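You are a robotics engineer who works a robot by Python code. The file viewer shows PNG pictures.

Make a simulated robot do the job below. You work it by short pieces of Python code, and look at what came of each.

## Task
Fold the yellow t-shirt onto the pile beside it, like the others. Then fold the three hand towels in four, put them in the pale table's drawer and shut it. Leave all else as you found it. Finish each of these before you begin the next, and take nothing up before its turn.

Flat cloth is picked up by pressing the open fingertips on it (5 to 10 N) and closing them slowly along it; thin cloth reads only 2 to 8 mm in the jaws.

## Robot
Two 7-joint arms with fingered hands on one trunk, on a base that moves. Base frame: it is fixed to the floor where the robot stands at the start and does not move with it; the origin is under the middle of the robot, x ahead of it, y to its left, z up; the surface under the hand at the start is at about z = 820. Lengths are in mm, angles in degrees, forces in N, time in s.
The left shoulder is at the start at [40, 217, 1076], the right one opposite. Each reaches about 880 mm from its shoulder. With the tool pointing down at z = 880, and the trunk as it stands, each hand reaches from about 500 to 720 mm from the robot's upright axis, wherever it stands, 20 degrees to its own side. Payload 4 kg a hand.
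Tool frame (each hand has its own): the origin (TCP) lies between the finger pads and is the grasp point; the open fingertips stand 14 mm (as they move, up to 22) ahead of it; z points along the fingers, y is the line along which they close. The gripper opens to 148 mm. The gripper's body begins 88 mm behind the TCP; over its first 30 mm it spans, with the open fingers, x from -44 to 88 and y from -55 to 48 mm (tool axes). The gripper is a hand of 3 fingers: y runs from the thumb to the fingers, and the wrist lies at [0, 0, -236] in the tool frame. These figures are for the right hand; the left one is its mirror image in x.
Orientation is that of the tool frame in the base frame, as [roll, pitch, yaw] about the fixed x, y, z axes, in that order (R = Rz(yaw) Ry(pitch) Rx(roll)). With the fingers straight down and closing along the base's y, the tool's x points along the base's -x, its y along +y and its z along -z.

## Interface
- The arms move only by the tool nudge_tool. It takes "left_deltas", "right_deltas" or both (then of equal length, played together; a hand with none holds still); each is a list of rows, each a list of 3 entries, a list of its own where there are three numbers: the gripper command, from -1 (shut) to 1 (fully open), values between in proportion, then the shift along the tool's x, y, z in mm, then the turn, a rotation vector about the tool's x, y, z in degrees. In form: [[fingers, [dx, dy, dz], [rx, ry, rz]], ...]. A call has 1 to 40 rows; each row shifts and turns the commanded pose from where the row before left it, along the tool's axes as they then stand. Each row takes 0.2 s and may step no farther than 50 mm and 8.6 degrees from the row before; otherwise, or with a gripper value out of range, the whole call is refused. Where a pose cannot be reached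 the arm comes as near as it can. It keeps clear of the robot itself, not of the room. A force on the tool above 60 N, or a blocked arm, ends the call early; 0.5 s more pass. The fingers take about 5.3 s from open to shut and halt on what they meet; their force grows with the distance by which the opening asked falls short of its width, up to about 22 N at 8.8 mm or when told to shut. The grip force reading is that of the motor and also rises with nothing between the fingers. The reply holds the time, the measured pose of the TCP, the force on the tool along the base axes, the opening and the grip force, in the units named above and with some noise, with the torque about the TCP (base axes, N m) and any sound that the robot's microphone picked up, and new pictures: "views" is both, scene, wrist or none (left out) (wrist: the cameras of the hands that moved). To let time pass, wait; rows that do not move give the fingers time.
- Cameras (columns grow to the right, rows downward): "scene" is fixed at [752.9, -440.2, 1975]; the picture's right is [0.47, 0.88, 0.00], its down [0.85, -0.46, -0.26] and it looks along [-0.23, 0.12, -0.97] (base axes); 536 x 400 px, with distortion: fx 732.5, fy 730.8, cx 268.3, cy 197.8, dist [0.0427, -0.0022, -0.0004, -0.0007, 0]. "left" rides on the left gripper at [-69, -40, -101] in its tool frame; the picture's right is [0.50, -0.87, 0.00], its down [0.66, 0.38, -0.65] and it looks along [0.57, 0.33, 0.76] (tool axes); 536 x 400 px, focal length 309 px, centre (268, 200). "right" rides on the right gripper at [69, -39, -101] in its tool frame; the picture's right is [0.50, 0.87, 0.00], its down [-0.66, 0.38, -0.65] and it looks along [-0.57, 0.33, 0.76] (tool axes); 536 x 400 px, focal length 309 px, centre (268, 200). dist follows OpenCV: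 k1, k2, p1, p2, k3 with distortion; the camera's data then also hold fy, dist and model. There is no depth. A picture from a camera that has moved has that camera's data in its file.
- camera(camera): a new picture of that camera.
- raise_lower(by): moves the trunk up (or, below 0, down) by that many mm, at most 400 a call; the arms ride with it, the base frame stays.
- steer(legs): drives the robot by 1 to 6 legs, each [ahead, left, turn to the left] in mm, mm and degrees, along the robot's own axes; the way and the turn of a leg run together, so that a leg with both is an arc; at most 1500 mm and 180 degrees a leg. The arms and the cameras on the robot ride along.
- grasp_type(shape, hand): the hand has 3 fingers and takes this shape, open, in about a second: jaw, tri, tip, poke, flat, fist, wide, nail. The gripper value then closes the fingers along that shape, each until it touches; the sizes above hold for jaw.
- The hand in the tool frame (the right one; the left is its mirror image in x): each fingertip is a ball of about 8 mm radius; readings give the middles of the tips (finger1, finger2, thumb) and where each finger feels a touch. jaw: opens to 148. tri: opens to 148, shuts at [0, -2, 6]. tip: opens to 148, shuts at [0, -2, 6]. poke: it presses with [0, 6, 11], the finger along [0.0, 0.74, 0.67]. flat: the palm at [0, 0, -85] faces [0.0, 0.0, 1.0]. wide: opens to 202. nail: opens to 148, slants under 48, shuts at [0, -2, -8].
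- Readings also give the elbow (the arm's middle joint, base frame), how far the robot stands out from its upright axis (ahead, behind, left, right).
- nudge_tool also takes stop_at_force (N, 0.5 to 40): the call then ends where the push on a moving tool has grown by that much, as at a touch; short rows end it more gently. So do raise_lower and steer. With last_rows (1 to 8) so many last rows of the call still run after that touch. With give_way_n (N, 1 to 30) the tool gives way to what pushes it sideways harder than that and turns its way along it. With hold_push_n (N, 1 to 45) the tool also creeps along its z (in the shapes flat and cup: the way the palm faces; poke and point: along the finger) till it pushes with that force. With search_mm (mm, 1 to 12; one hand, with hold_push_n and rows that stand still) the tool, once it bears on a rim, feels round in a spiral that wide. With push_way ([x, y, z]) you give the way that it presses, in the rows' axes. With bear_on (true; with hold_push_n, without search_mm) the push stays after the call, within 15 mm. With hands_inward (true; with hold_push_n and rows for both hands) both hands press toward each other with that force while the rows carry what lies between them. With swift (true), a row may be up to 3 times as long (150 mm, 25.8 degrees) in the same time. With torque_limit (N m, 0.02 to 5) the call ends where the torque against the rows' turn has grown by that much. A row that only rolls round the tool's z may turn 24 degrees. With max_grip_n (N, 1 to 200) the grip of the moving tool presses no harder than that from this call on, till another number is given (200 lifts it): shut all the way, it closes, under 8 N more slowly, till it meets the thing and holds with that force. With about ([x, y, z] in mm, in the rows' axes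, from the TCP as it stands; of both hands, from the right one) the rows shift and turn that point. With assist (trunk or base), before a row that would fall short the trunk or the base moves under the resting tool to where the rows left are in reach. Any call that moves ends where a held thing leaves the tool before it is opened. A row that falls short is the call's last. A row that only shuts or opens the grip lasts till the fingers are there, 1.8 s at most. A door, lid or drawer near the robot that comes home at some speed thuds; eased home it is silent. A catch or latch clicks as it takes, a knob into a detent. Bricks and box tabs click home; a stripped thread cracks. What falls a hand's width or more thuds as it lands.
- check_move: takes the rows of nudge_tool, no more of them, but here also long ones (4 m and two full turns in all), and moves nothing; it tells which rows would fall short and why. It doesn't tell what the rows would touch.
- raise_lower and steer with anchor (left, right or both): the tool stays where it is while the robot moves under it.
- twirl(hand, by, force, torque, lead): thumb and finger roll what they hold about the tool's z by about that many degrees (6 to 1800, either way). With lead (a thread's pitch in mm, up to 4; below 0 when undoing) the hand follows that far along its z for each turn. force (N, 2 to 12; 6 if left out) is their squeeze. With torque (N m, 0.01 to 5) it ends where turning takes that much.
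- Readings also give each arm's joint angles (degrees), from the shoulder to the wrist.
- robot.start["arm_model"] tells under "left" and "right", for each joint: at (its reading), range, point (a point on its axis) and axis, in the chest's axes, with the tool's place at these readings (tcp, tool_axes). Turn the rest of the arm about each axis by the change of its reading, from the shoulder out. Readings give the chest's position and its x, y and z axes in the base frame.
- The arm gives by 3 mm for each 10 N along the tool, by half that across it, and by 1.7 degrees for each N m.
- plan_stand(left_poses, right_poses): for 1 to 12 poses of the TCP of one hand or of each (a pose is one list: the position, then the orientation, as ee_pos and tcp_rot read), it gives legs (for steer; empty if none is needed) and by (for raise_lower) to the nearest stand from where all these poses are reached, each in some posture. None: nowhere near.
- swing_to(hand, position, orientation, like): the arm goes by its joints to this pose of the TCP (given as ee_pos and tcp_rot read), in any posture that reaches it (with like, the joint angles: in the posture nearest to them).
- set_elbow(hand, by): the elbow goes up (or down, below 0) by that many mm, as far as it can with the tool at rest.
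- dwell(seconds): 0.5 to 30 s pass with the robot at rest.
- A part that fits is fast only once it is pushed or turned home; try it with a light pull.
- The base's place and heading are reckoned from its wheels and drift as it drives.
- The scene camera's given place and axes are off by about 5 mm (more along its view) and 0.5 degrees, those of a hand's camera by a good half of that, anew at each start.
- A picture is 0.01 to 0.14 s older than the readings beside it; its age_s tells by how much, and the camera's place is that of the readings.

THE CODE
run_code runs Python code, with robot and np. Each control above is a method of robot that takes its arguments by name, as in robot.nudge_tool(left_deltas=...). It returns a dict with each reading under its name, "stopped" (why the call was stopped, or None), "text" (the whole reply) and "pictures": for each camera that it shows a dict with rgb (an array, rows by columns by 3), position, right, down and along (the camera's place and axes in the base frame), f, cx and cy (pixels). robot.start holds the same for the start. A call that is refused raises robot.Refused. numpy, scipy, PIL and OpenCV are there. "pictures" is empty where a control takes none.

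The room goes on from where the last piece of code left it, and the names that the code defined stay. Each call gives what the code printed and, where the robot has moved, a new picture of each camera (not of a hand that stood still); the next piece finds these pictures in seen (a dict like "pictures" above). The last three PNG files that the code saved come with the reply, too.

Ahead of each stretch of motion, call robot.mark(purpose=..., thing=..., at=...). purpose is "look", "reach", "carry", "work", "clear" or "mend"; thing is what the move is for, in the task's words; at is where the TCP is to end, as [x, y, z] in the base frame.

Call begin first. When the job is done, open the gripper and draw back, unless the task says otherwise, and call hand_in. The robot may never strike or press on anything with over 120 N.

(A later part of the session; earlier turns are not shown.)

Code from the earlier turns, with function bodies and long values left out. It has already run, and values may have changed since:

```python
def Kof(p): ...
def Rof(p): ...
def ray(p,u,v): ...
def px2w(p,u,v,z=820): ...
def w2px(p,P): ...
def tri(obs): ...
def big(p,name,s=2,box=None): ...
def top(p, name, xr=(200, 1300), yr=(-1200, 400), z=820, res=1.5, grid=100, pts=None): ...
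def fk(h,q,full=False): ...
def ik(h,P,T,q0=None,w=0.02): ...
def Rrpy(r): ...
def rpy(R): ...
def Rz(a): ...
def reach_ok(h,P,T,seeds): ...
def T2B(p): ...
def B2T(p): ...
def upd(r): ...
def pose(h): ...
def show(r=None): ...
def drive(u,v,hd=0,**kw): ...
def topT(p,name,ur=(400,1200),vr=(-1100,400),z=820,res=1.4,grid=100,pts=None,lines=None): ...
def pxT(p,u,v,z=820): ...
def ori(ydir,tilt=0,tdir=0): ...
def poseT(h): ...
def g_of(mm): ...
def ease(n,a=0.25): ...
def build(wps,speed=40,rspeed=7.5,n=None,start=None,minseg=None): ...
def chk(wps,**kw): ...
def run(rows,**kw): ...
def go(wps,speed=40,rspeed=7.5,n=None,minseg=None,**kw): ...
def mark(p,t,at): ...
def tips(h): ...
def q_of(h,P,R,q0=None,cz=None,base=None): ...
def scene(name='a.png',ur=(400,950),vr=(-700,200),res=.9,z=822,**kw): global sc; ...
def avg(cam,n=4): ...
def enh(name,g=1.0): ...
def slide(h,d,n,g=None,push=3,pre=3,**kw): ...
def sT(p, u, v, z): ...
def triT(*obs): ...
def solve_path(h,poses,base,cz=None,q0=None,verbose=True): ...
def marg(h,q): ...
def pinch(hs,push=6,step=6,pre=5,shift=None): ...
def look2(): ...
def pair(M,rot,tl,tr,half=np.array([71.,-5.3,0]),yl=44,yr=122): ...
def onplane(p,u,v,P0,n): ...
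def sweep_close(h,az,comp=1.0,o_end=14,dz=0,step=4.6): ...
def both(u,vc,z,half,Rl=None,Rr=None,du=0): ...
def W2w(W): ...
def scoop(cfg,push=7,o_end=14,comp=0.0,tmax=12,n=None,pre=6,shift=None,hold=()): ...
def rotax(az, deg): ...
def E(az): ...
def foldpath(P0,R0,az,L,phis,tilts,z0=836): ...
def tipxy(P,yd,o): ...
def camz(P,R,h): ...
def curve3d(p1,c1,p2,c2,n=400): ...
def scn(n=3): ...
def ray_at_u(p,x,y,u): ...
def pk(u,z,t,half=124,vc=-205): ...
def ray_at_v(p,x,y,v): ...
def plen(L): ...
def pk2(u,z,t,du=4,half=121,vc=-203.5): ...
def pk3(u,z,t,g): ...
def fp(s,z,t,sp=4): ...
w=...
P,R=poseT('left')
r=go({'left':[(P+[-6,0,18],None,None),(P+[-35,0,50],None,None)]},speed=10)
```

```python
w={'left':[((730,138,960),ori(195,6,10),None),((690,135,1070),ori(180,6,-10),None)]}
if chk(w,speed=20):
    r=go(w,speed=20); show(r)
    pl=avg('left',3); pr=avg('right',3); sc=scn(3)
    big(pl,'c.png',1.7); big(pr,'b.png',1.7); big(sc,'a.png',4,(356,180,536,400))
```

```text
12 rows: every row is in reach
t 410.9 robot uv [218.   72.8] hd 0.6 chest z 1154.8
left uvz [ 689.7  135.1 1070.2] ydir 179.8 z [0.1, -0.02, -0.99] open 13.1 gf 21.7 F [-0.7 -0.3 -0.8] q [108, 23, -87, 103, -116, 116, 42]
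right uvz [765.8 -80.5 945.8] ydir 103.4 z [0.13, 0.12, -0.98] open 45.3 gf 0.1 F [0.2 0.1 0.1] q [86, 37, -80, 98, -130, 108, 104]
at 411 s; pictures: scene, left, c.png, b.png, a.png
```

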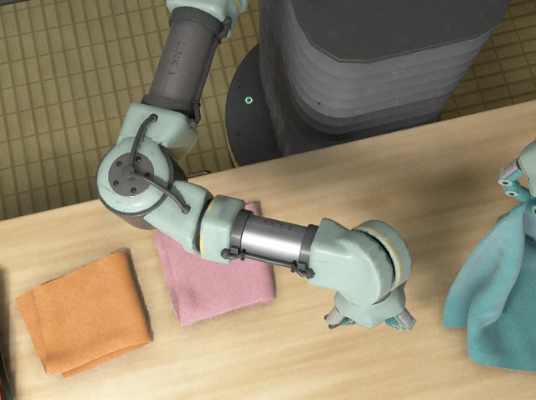

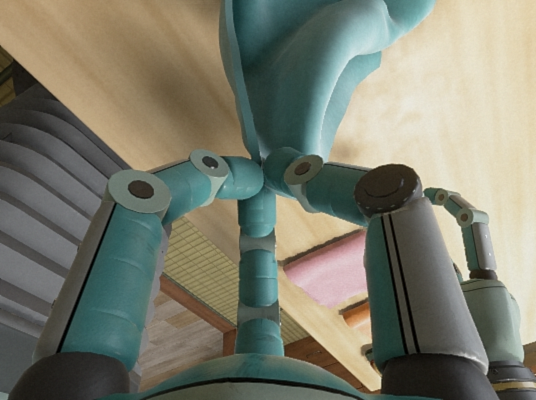

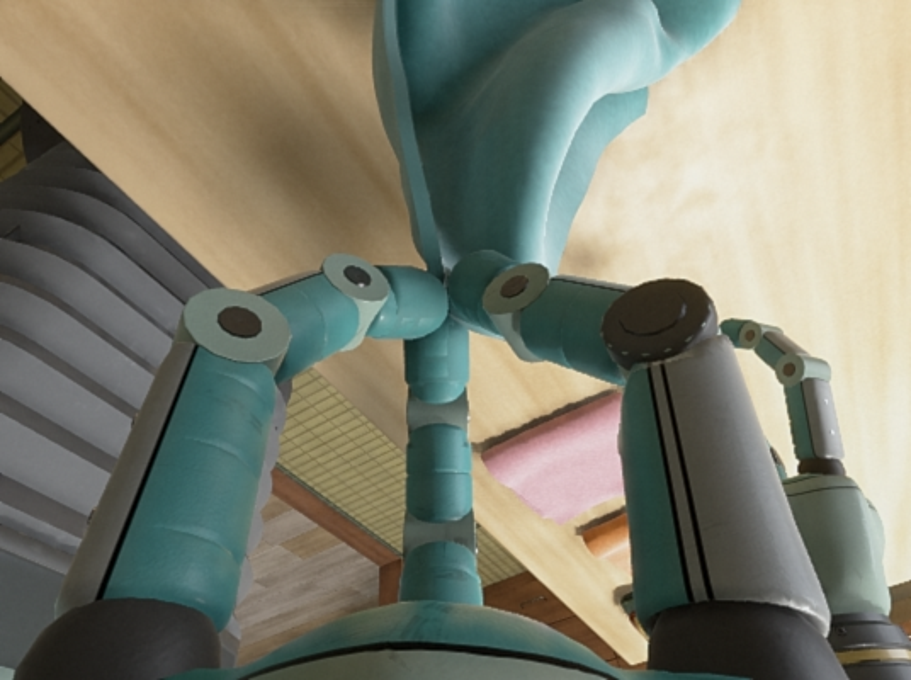

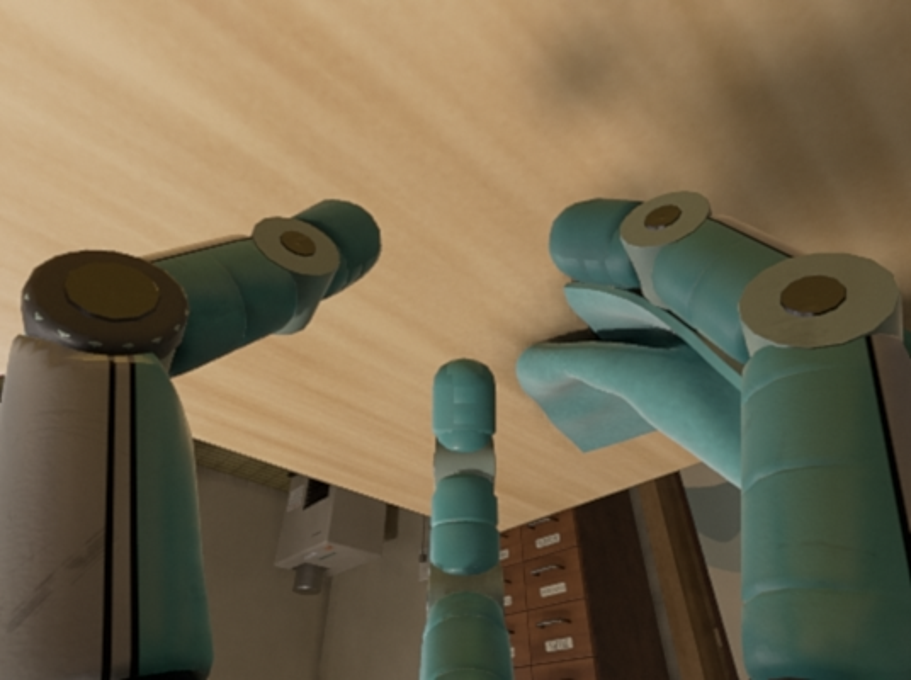

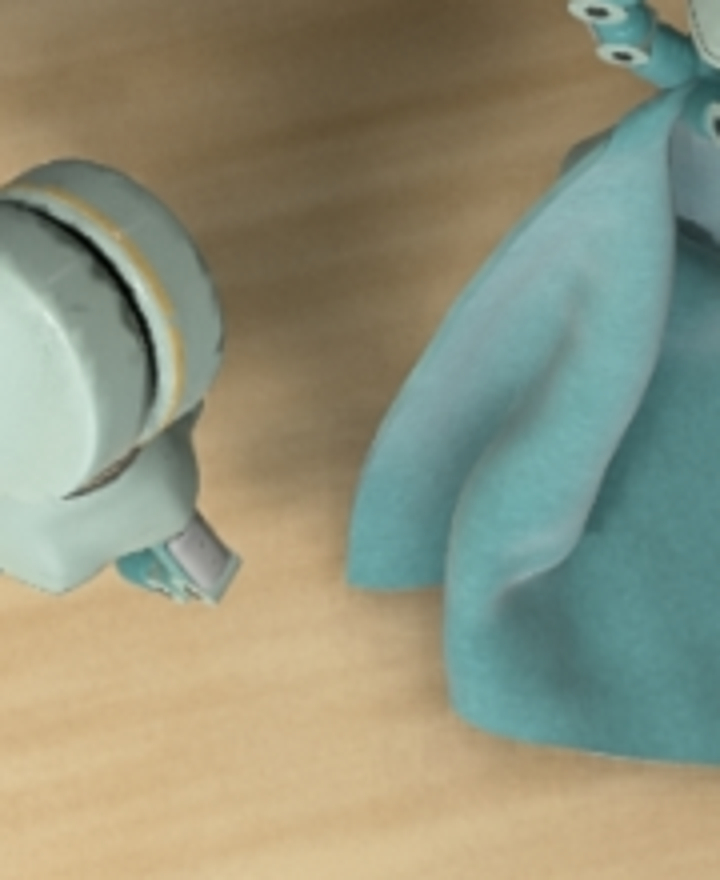

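```python
B_=pxT(sc,443,326.5,824); print(B_,triT((sc,443,326.5),(pr,332,169)),triT((sc,443,326.5),(pl,378,66)))
w={'right':[((800,-20,925),ori(150,8,90),g_of(42)),((B_[0]-2,B_[1]-4,880),ori(183,8,123),g_of(42))]}
if chk(w,speed=20):
    mark('reach','teal hand towel',(B_[0]-8,B_[1]+12,836))
    r=go(w,speed=20); show(r)
    pr=avg('right',3); big(pr,'b.png',1.8)
    topT(pr,'c.png',ur=(720,880),vr=(0,160),res=.25,z=824,grid=20)
```

```text
[810.8  42.8 824. ] (array([810.1,  44.4, 819.6]), np.float64(0.7)) (array([807.9,  41.2, 825.9]), np.float64(2.3))
13 rows: every row is in reach
t 414.6 robot uv [218.   72.8] hd 0.6 chest z 1154.8
left uvz [ 689.6  136.1 1069.9] ydir 179.8 z [0.1, -0.02, -0.99] open 13.1 gf 22.2 F [-0.5  0.1 -0.8] q [108, 23, -87, 103, -116, 116, 42]
right uvz [808.5  39.6 880.5] ydir -176.8 z [-0.08, 0.11, -0.99] open 41.6 gf 0.1 F [-0.4 -0.2  1.1] q [88, 11, -93, 62, -114, 100, 16]
at 415 s; pictures: scene, right, b.png, c.png
```

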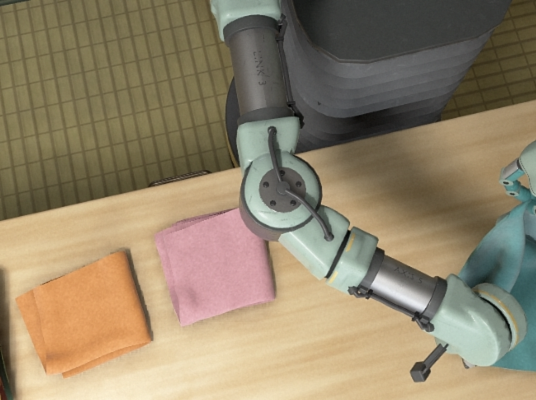

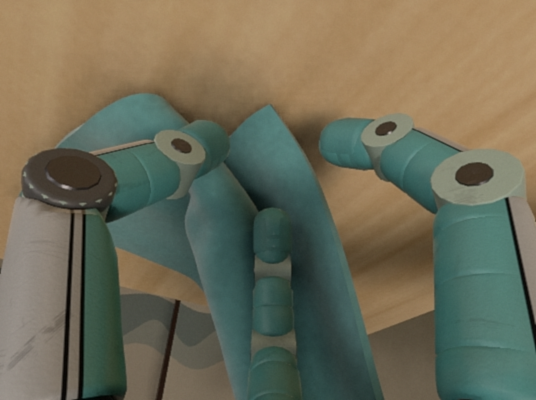

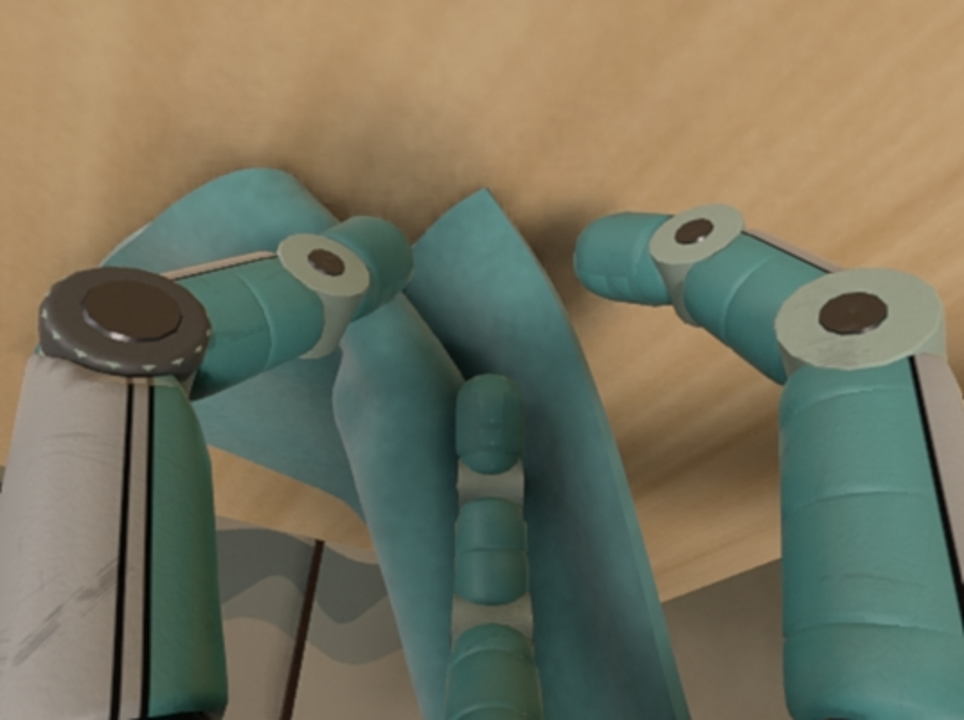

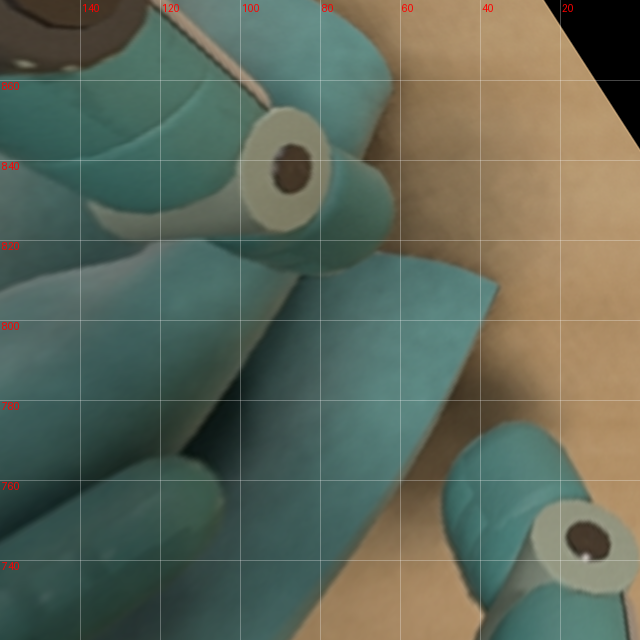

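```python
Pl,Rl=poseT('left')
w={'right':[((800,50,860),ori(183,4,122),g_of(44)),((799,53,842),ori(182,3.5,122),g_of(44))],'left':[(Pl+[0,0,-10],None,None),(Pl+[0,0,-20],None,None)]}
r=go(w,speed=9); show(r)
pr=avg('right',2); big(pr,'b.png',2.4,(90,10,450,310))
print(pxT(pr,275,150,824))
```

```text
t 416.2 robot uv [218.   72.8] hd 0.6 chest z 1154.8
left uvz [ 689.6  136.2 1050.5] ydir 179.9 z [0.1, -0.02, -0.99] open 13.1 gf 21.5 F [-0.2 -0.5 -1.1] q [106, 23, -87, 104, -117, 114, 43]
right uvz [798.9  53.  842. ] ydir -177.6 z [-0.03, 0.05, -1.0] open 43.2 gf 0.2 F [0.  0.2 0.9] q [85, 10, -95, 66, -119, 96, 25]
[798.5  46.1 824. ]
at 416 s; pictures: scene, right, left, b.png
```

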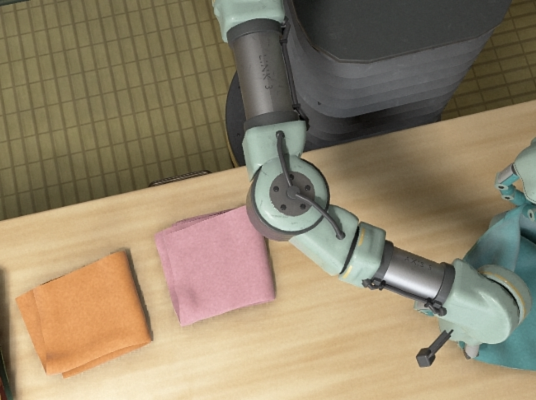

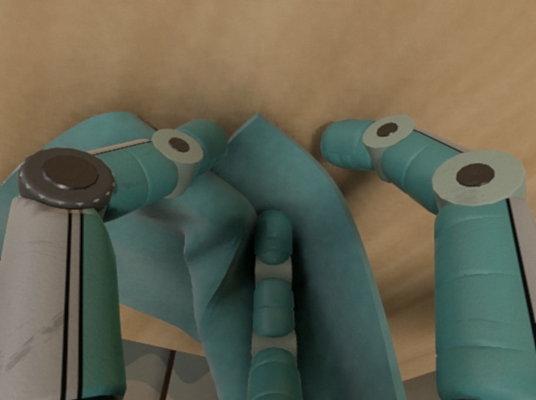

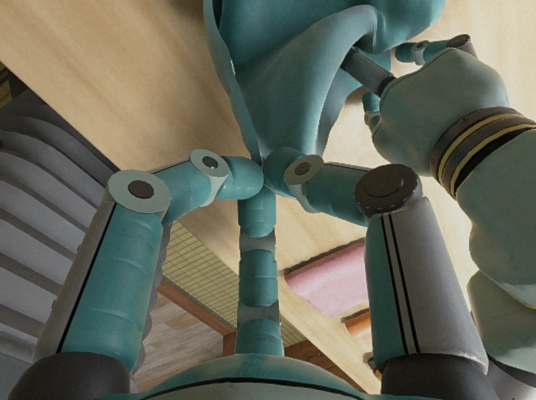

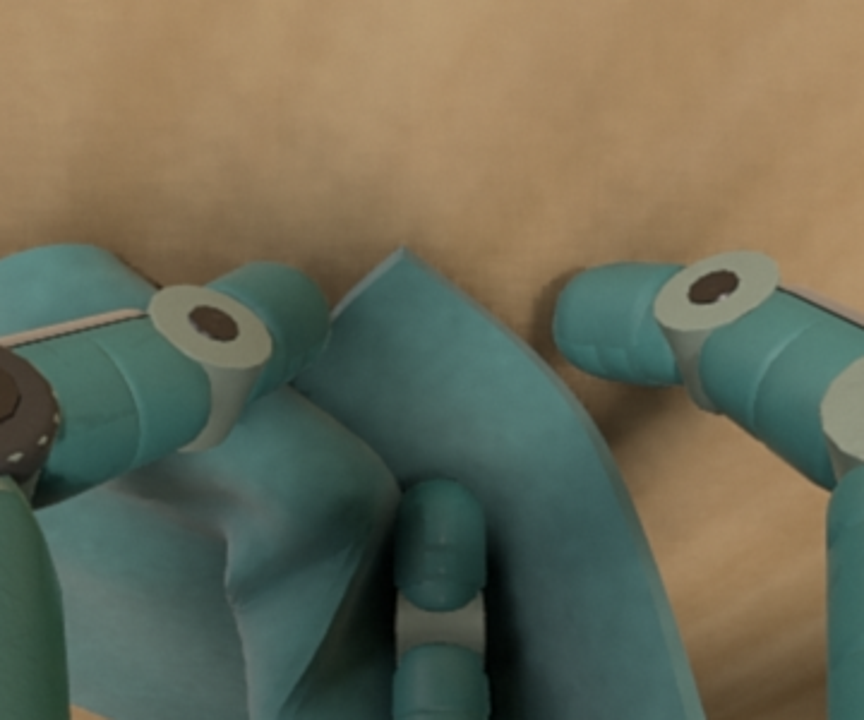

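```python
print(pxT(pr,258,113,823),[pxT(pr,x,y,835) for x,y in [(212,171),(245,195),(256,210)]])
r=scoop({'right':(182,3.5,122)},push=4,comp=0.35,tmax=9,pre=4,shift={'right':(-1,-3,-4)}); show(r)
big(avg('right',2),'b.png',2.4,(90,10,450,310))
```

```text
[814.   35.1 823. ] [array([819.6,  63.2, 835. ]), array([800.8,  68. , 835. ]), array([791.4,  73.8, 835. ])]
t 420.3 robot uv [218.   72.8] hd 0.6 chest z 1154.8
left uvz [ 689.8  135.9 1050. ] ydir 179.8 z [0.1, -0.02, -0.99] open 13.1 gf 21.9 F [-0.1  0.1 -0.6] q [106, 23, -87, 104, -117, 114, 43]
right uvz [795.7  52.9 838.9] ydir -178.1 z [-0.06, 0.1, -0.99] open 0.0 gf 21.8 F [-0.  -0.7  3.9] q [84, 11, -94, 65, -117, 96, 24]
at 420 s; pictures: scene, right, b.png
```

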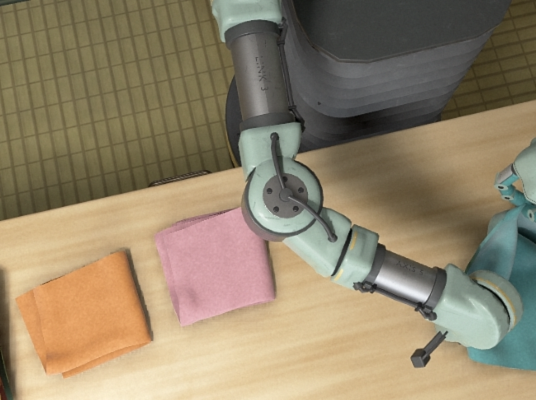

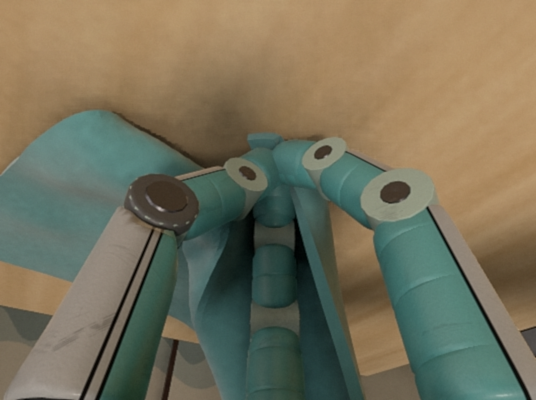

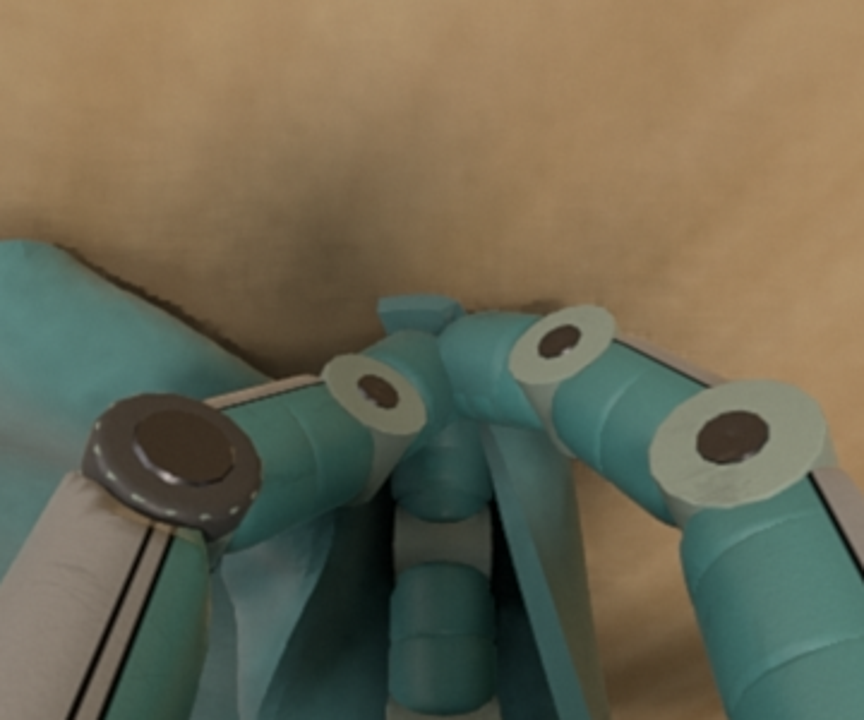

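```python
P,R=poseT('right')
r=go({'right':[(P+[0,0,18],None,None)]},speed=6); show(r)
pr=avg('right',2); big(pr,'b.png',2.4,(90,10,450,310))
```

```text
t 421.6 robot uv [218.   72.8] hd 0.6 chest z 1154.8
left uvz [ 690.   136.2 1050. ] ydir 179.8 z [0.1, -0.02, -0.99] open 13.1 gf 21.6 F [-0.3 -0.2 -0.5] q [106, 24, -87, 104, -117, 114, 43]
right uvz [795.3  53.3 855.2] ydir -178.0 z [-0.06, 0.1, -0.99] open 0.0 gf 21.9 F [-0.7  0.2 -0.1] q [85, 11, -94, 66, -116, 97, 24]
at 422 s; pictures: scene, right, b.png
```

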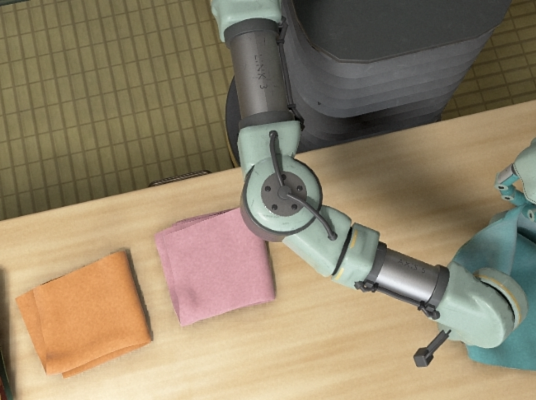

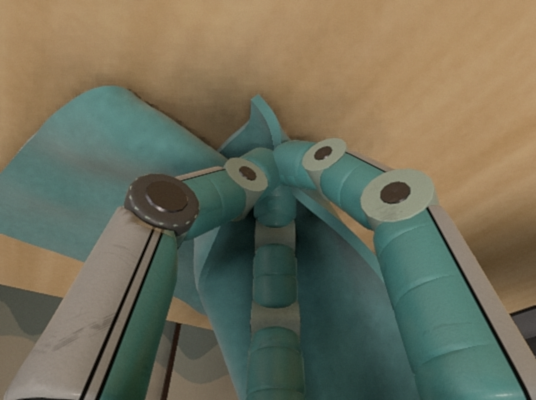

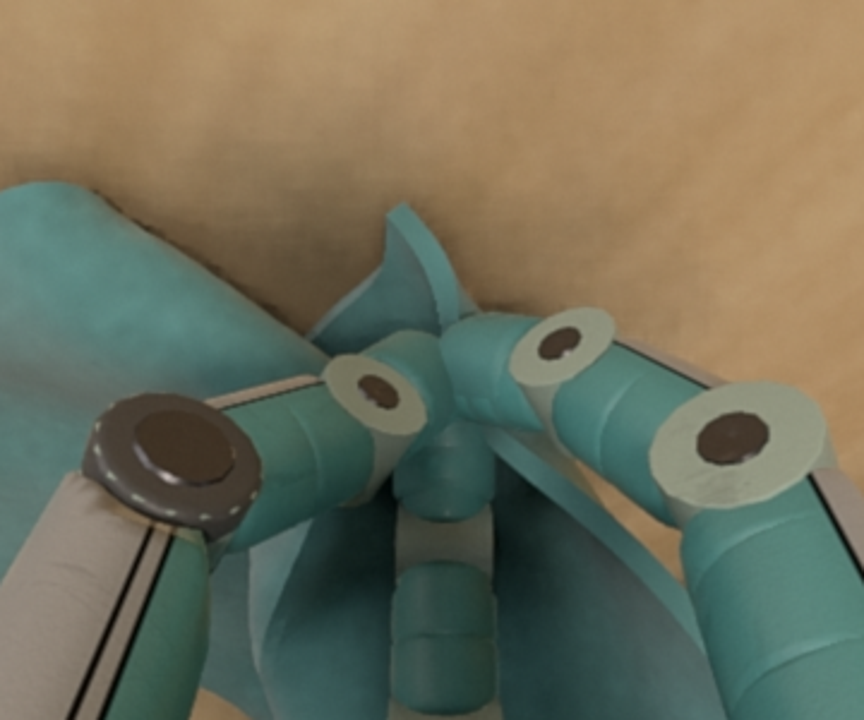

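```python
mark('mend','teal hand towel',(802,48,836))
P,R=poseT('right')
r=go({'right':[(P+[6,-6,2],ori(182,5,122),g_of(44))]},n=8); show(r)
pr2=avg('right',2); big(pr2,'b.png',2.4,(90,10,450,310))
topT(pr2,'c.png',ur=(740,860),vr=(0,120),res=.2,z=824,grid=20)
```

```text
t 423.5 robot uv [218.   72.8] hd 0.6 chest z 1154.8
left uvz [ 690.  136. 1050.] ydir 179.8 z [0.1, -0.02, -0.99] open 13.1 gf 21.9 F [-0.3  0.  -0.7] q [106, 23, -87, 104, -117, 114, 43]
right uvz [801.1  47.9 857.6] ydir -178.0 z [-0.04, 0.08, -1.0] open 43.9 gf 0.1 F [-0.3  0.1  0.1] q [86, 11, -94, 66, -117, 98, 23]
at 424 s; pictures: scene, right, b.png, c.png
```

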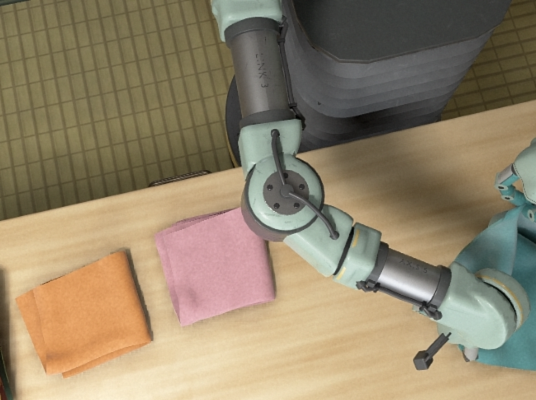

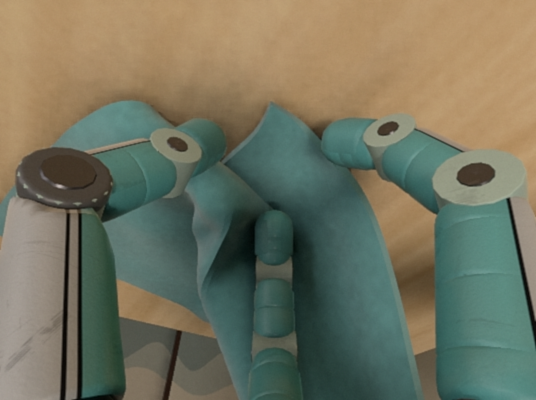

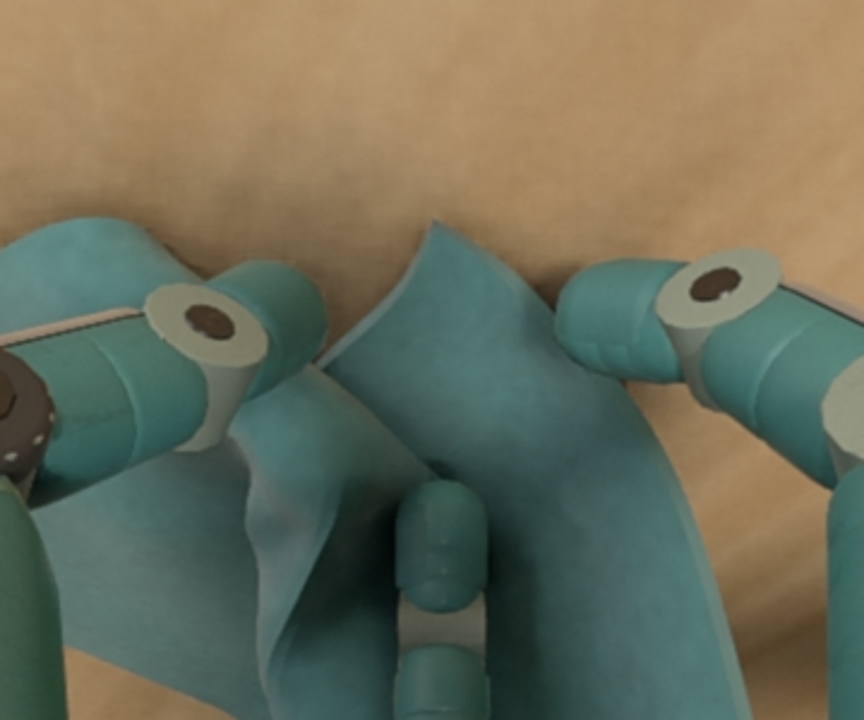

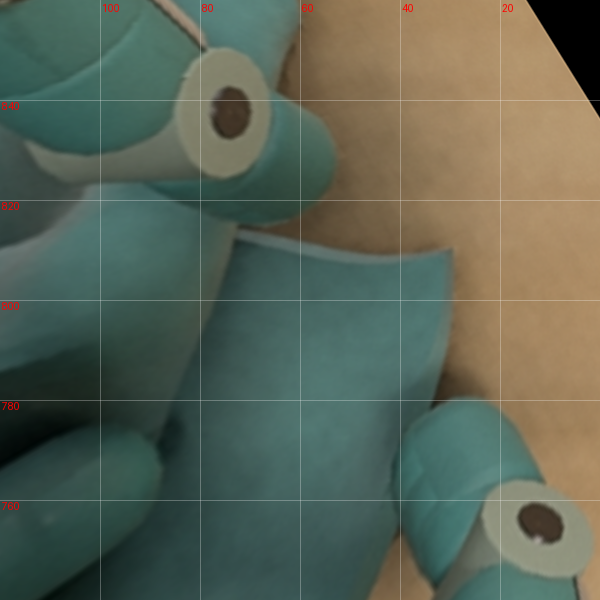

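```python
r=go({'right':[((800.5,40.5,852),ori(188,5,130),None),((800.5,40.5,842),ori(190,5,130),None)]},speed=8)
r=scoop({'right':(190,5,130)},push=5,comp=0.75,tmax=12,pre=5,shift={'right':(0,0,-4)}); show(r)
big(avg('right',2),'b.png',2.4,(90,10,450,310))
```

```text
t 427.9 robot uv [218.   72.8] hd 0.6 chest z 1154.8
left uvz [ 689.9  136.  1050. ] ydir 179.8 z [0.1, -0.02, -0.99] open 13.1 gf 21.9 F [-0.3 -0.2 -0.5] q [106, 23, -87, 104, -117, 114, 43]
right uvz [793.7  49.2 833.5] ydir -170.0 z [-0.11, 0.13, -0.99] open 13.6 gf 21.9 F [ 0.2 -0.4  3.6] q [83, 11, -94, 62, -113, 96, 12]
at 428 s; pictures: scene, right, b.png
```

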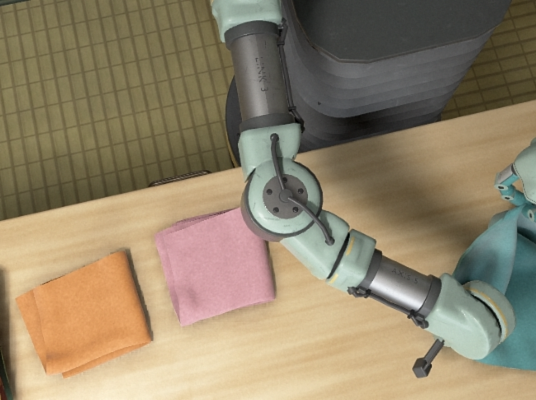

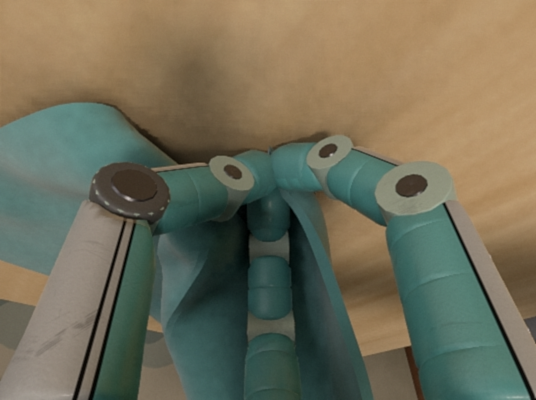

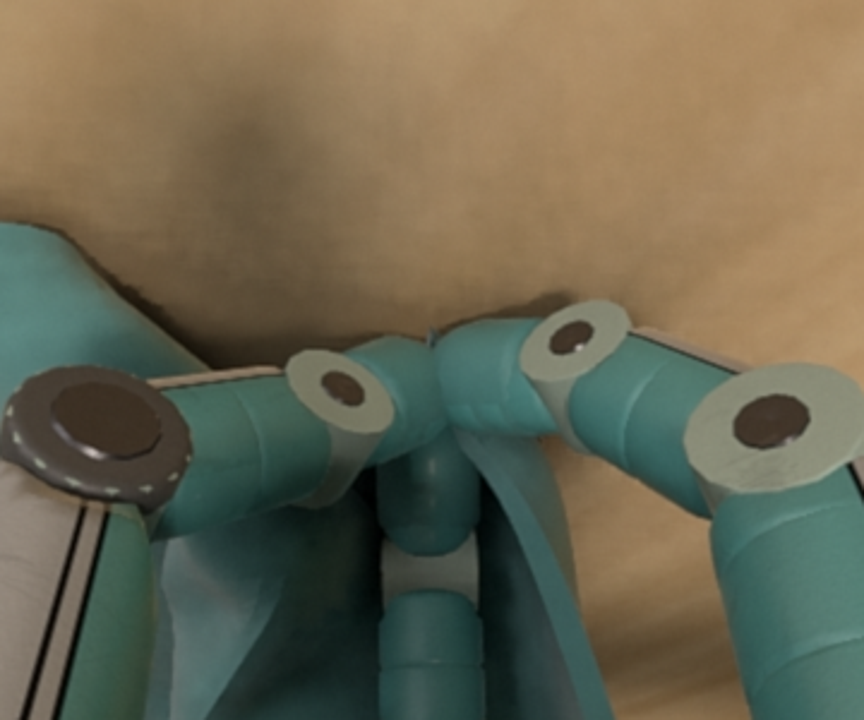

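```python
w={'right':[((788,42,875),ori(185,12,125),None),((725,-30,1010),ori(145,12,105),None),((610,-60,1205),ori(100,15,90),None)],
   'left':[((686,142,1062),ori(176,7,-30),None),((650,175,1130),ori(162,10,-70),None),((610,200,1205),ori(148,15,-90),None)]}
if chk(w,speed=24):
    mark('carry','teal hand towel',(610,-60,1205))
    r=go(w,speed=24); show(r)
    sc=scn(3); pl=avg('left',2); pr=avg('right',2)
    big(sc,'a.png',2); big(pr,'b.png',1.6);big(pl,'c.png',1.6)
```

```text
22 rows: every row is in reach
t 433.3 robot uv [218.   72.8] hd 0.6 chest z 1154.8
left uvz [ 609.6  199.4 1205.4] ydir 149.2 z [0.0, -0.26, -0.97] open 12.9 gf 22.0 F [-0.6  0.3 -0.6] q [120, 39, -76, 105, -96, 122, 3]
right uvz [ 608.6  -61.8 1202.5] ydir 100.5 z [-0.0, 0.26, -0.96] open 13.1 gf 22.3 F [-0.3  0.3  0. ] q [114, 39, -69, 106, -102, 129, 113]
at 435 s; pictures: scene, right, left, a.png, b.png, c.png
```

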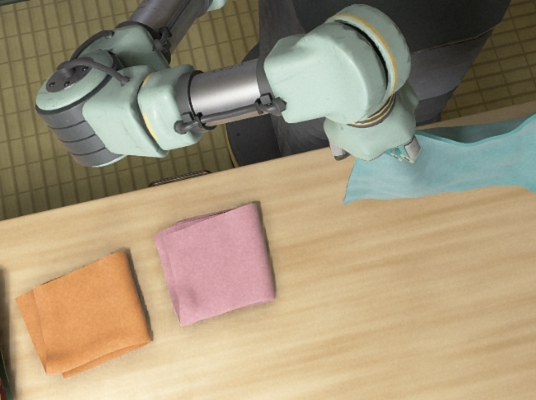

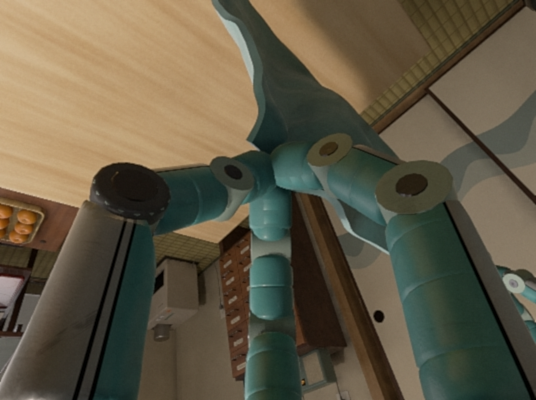

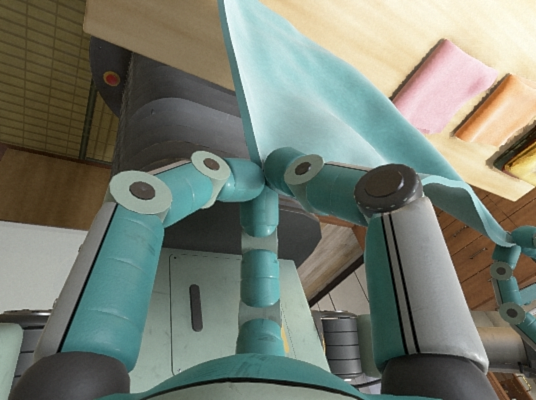

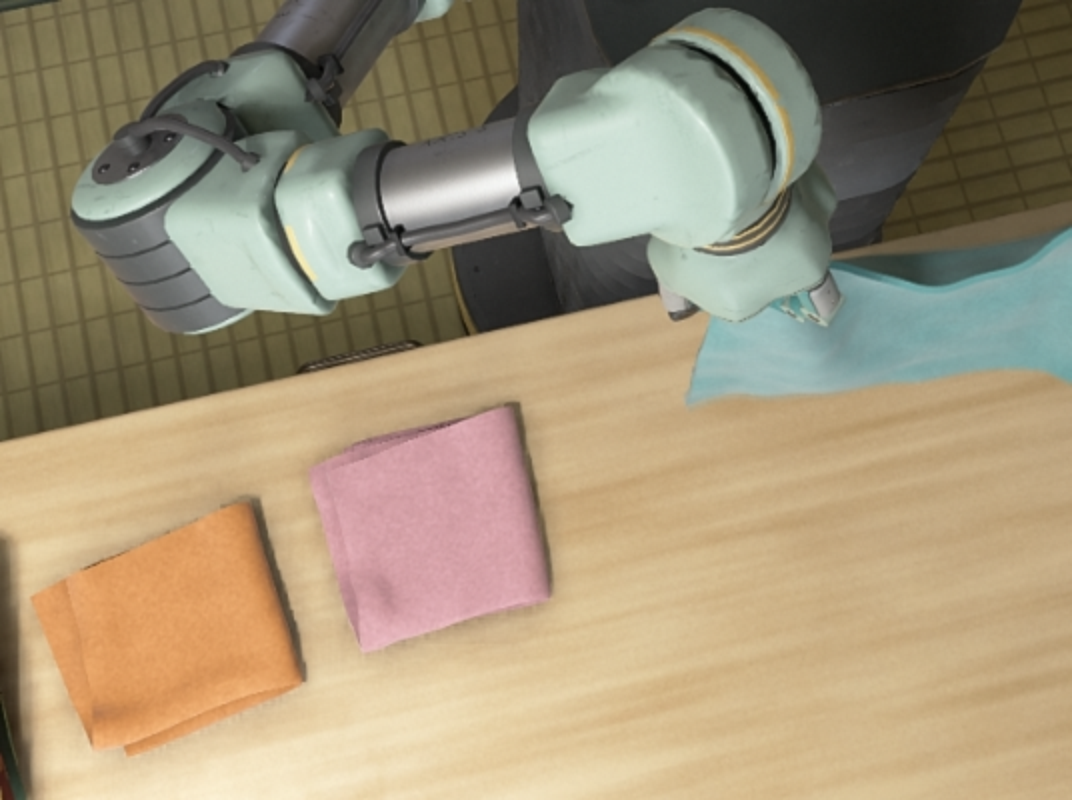

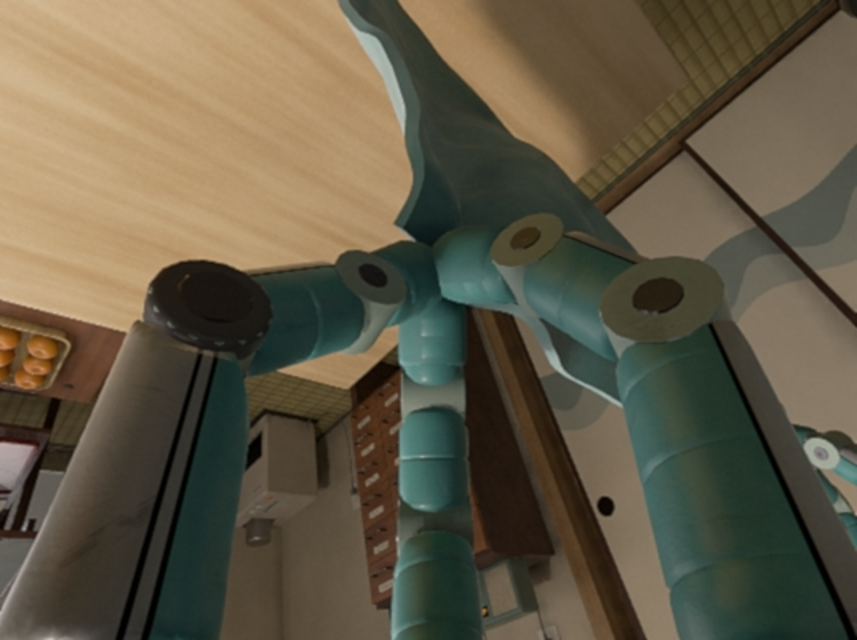

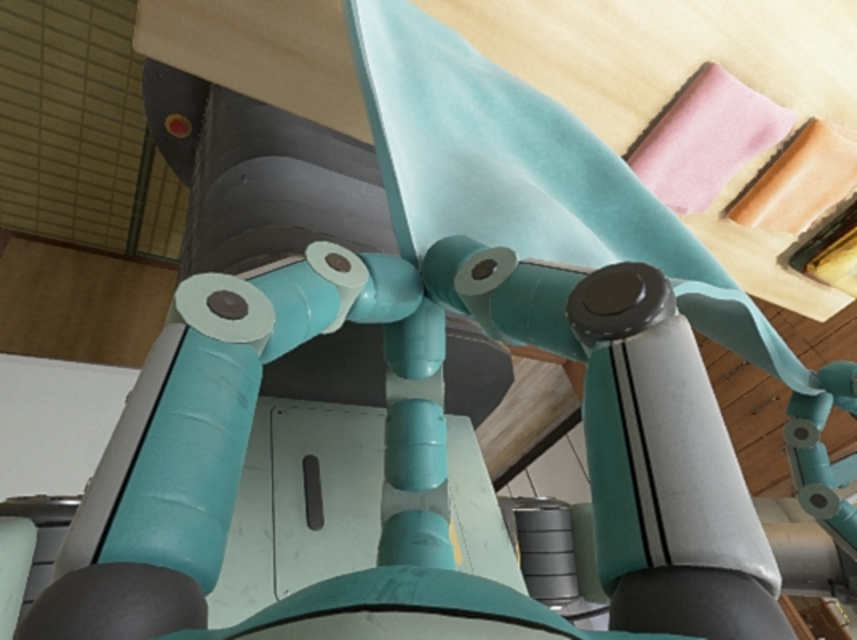

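```python
for u in (590,600,610,620): print(u,[np.round(ray_at_u(sc,x,y,u)).tolist() for x,y in [(343.5,203),(420,193),(500,185)]])
# right edge seen by both the scene and the right camera
cs=[(x/2,y/2) for x,y in [(708,320),(700,345),(692,370),(690,392),(686,406)]]
cr=[(x/1.6,y/1.6) for x,y in [(398,225),(414,180),(408,140),(400,100),(382,65),(358,30),(342,2)]]
curve3d(sc,cs,pr,cr,100)
cs=[(x/2,y/2) for x,y in [(690,406),(740,396),(800,396),(860,385),(940,378),(1000,370),(1060,380)]]
cl_=[(x/1.6,y/1.6) for x,y in [(410,2),(470,52),(540,95),(590,128),(640,175),(700,230),(745,292)]]
curve3d(sc,cs,pl,cl_,100)
```

```text
590 [[590.0, -60.0, 851.0], [590.0, 77.0, 794.0], [590.0, 244.0, 707.0]]
600 [[600.0, -68.0, 896.0], [600.0, 65.0, 841.0], [600.0, 225.0, 757.0]]
610 [[610.0, -75.0, 940.0], [610.0, 52.0, 888.0], [610.0, 206.0, 807.0]]
620 [[620.0, -82.0, 984.0], [620.0, 39.0, 934.0], [620.0, 187.0, 857.0]]
[354. 160.] [([594.0, -73.0, 1096.0], 0.1)]
[350. 172.] [([598.0, -75.0, 1057.0], 0.1)]
[346. 185.] [([604.0, -75.0, 1019.0], 3.4)]
[345. 196.] []
[343. 203.] []
[345. 203.] [([607.0, -70.0, 924.0], 0.1)]
[370. 198.] [([614.0, -37.0, 949.0], 0.1)]
[400. 198.] [([607.0, 25.0, 869.0], 0.0)]
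[430. 192.] [([609.0, 72.0, 870.0], 0.1)]
[470. 189.] [([620.0, 132.0, 877.0], 0.2)]
[500. 185.] [([633.0, 153.0, 944.0], 4.4)]
[530. 190.] []
at 435 s; pictures: none, as the robot has not moved
```

```python
def tk(u,z,t,half=141,vc=22,du=0,g=None):
    return ((u+du,vc+half,z),rotax(0,t)@ori(148,15,-90),g),((u-du,vc-half,z),rotax(0,t)@ori(100,15,90),g)
P_=[tk(585,1185,0,137,42),tk(560,1150,0),tk(580,1118,-2),tk(645,1080,-5),tk(695,1050,-8),tk(762,996,-8),tk(815,950,-8)]
w={'left':[p[0] for p in P_],'right':[p[1] for p in P_]}
if chk(w,speed=18):
    mark('work','teal hand towel',(815,-119,950))
    r=go(w,speed=18); show(r)
    sc=scn(3); topT(sc,'a.png',ur=(450,900),vr=(-250,250),res=.6,z=823,grid=50); enh('a.png')
    pl=avg('left',2); pr=avg('right',2); big(pr,'b.png',1.6);big(pl,'c.png',1.6)
```

```text
29 rows: every row is in reach
t 441.3 robot uv [218.   72.8] hd 0.6 chest z 1153.9
left uvz [814.  161.8 949.4] ydir 149.1 z [-0.14, -0.26, -0.96] open 12.9 gf 22.0 F [ 0.3 -1.  -0.6] q [94, 19, -92, 61, -103, 105, -23]
right uvz [ 816.7 -120.2  951.1] ydir 98.3 z [-0.13, 0.26, -0.96] open 13.1 gf 21.7 F [-1.6  0.7  0.9] q [90, 31, -85, 63, -113, 113, 77]
at 441 s; pictures: scene, right, left, a.png, b.png, c.png
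```

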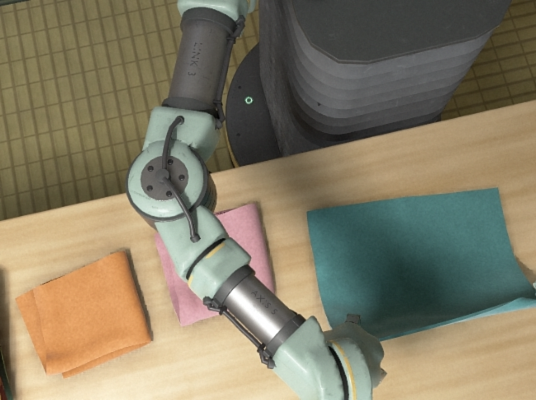

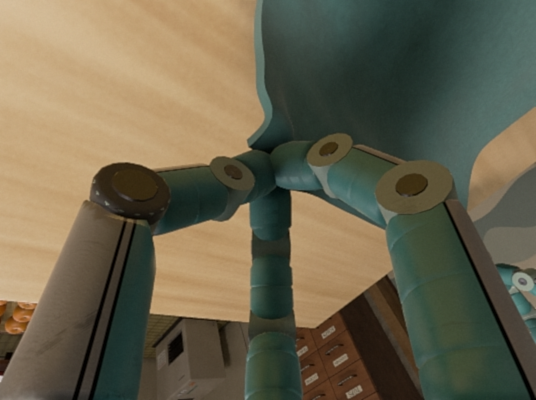

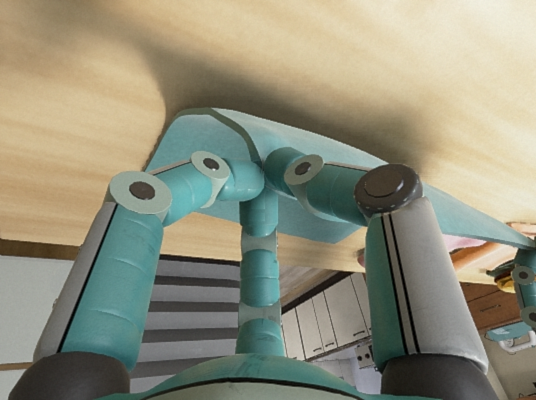

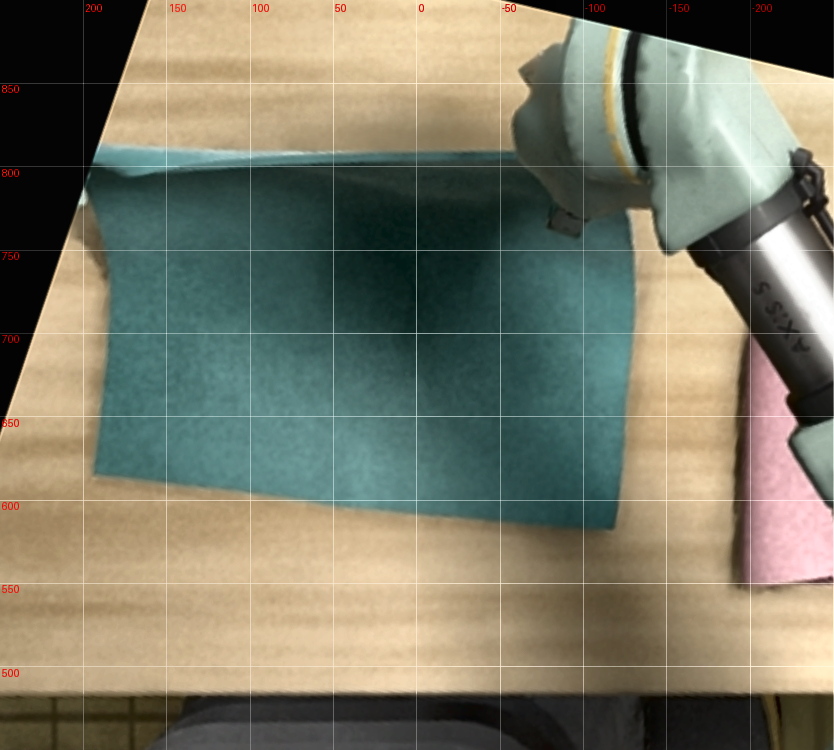

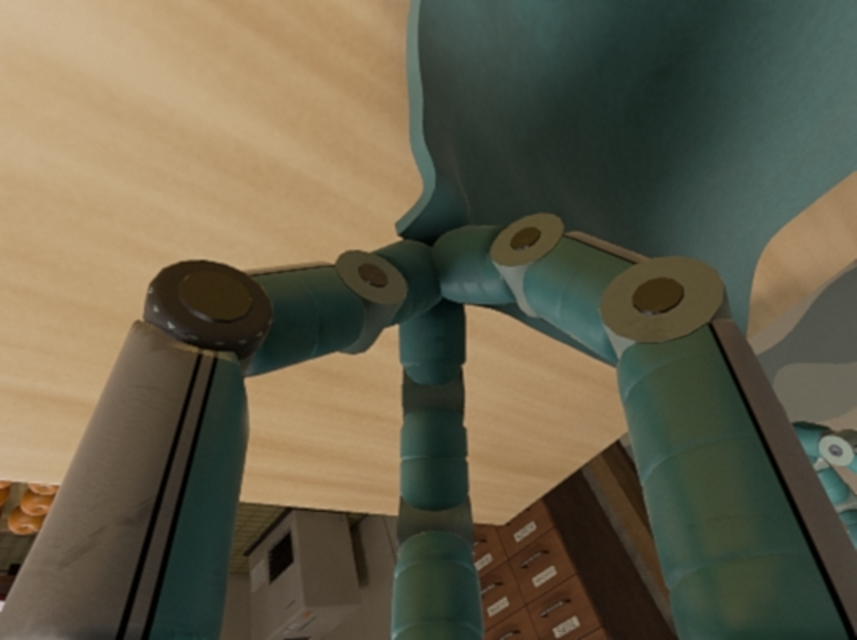

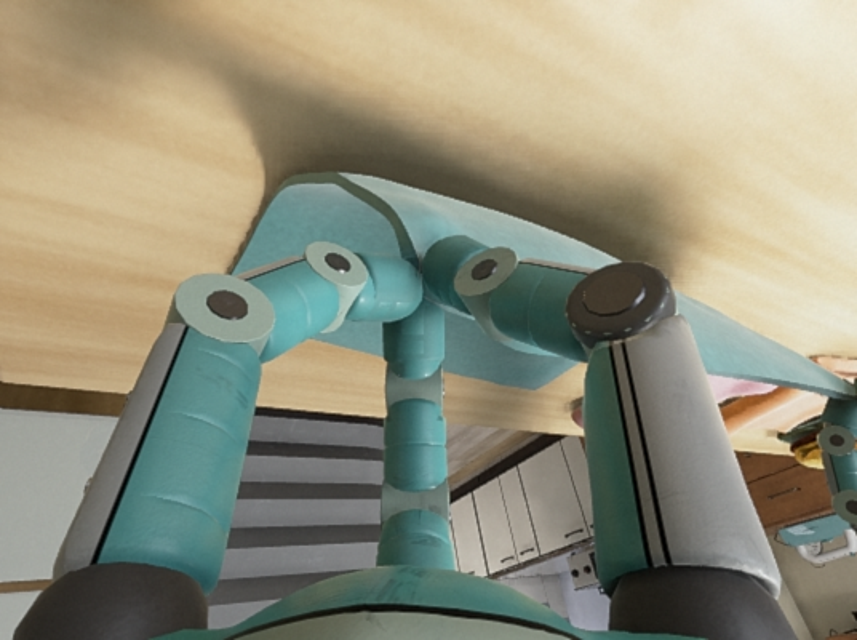

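```python
th_=-5.5; e1=E(th_); e2=E(90+th_); C0=np.array([599,38,0.])
def tf(s,z,t,rot=th_,cl=147,cr=-138,g=None):
    a=C0+e1*s+e2*cl; b=C0+e1*s+e2*cr
    return ((a[0],a[1],z),Rz(rot)@rotax(0,t)@ori(148,15,-90),g),((b[0],b[1],z),Rz(rot)@rotax(0,t)@ori(100,15,90),g)
P2=[tf(190,955,-4,-3,145,-139),tf(140,955,4),tf(92,935,12),tf(55,898,17),tf(33,862,20)]
print([ (np.round(p[0][0]),np.round(p[1][0])) for p in P2])
w={'left':[p[0] for p in P2],'right':[p[1] for p in P2]}
if chk(w,speed=14):
    mark('work','teal hand towel',P2[-1][1][0])
    r=go(w,speed=14); show(r)
    sc=scn(3); topT(sc,'a.png',ur=(450,900),vr=(-250,250),res=.6,z=826,grid=50); enh('a.png')
    pl=avg('left',2); pr=avg('right',2); big(pr,'b.png',1.6);big(pl,'c.png',1.6)
```

```text
[(array([802., 164., 955.]), array([ 775., -119.,  955.])), (array([752., 171., 955.]), array([ 725., -113.,  955.])), (array([705., 176., 935.]), array([ 677., -108.,  935.])), (array([668., 179., 898.]), array([ 641., -105.,  898.])), (array([646., 181., 862.]), array([ 619., -103.,  862.]))]
21 rows: every row is in reach
t 446.8 robot uv [218.   72.8] hd 0.6 chest z 1153.9
left uvz [646.3 181.6 862.3] ydir 140.3 z [0.3, -0.29, -0.91] open 12.2 gf 21.6 F [-0.6 -1.3 -0.3] q [78, 45, -93, 133, -146, 83, 28]
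right uvz [ 618.2 -100.9  861.4] ydir 99.0 z [0.36, 0.22, -0.91] open 12.9 gf 21.9 F [ 0.5 -0.8 -0.2] q [66, 56, -80, 142, -155, 94, 141]
at 447 s; pictures: scene, right, left, a.png, b.png, c.png
```

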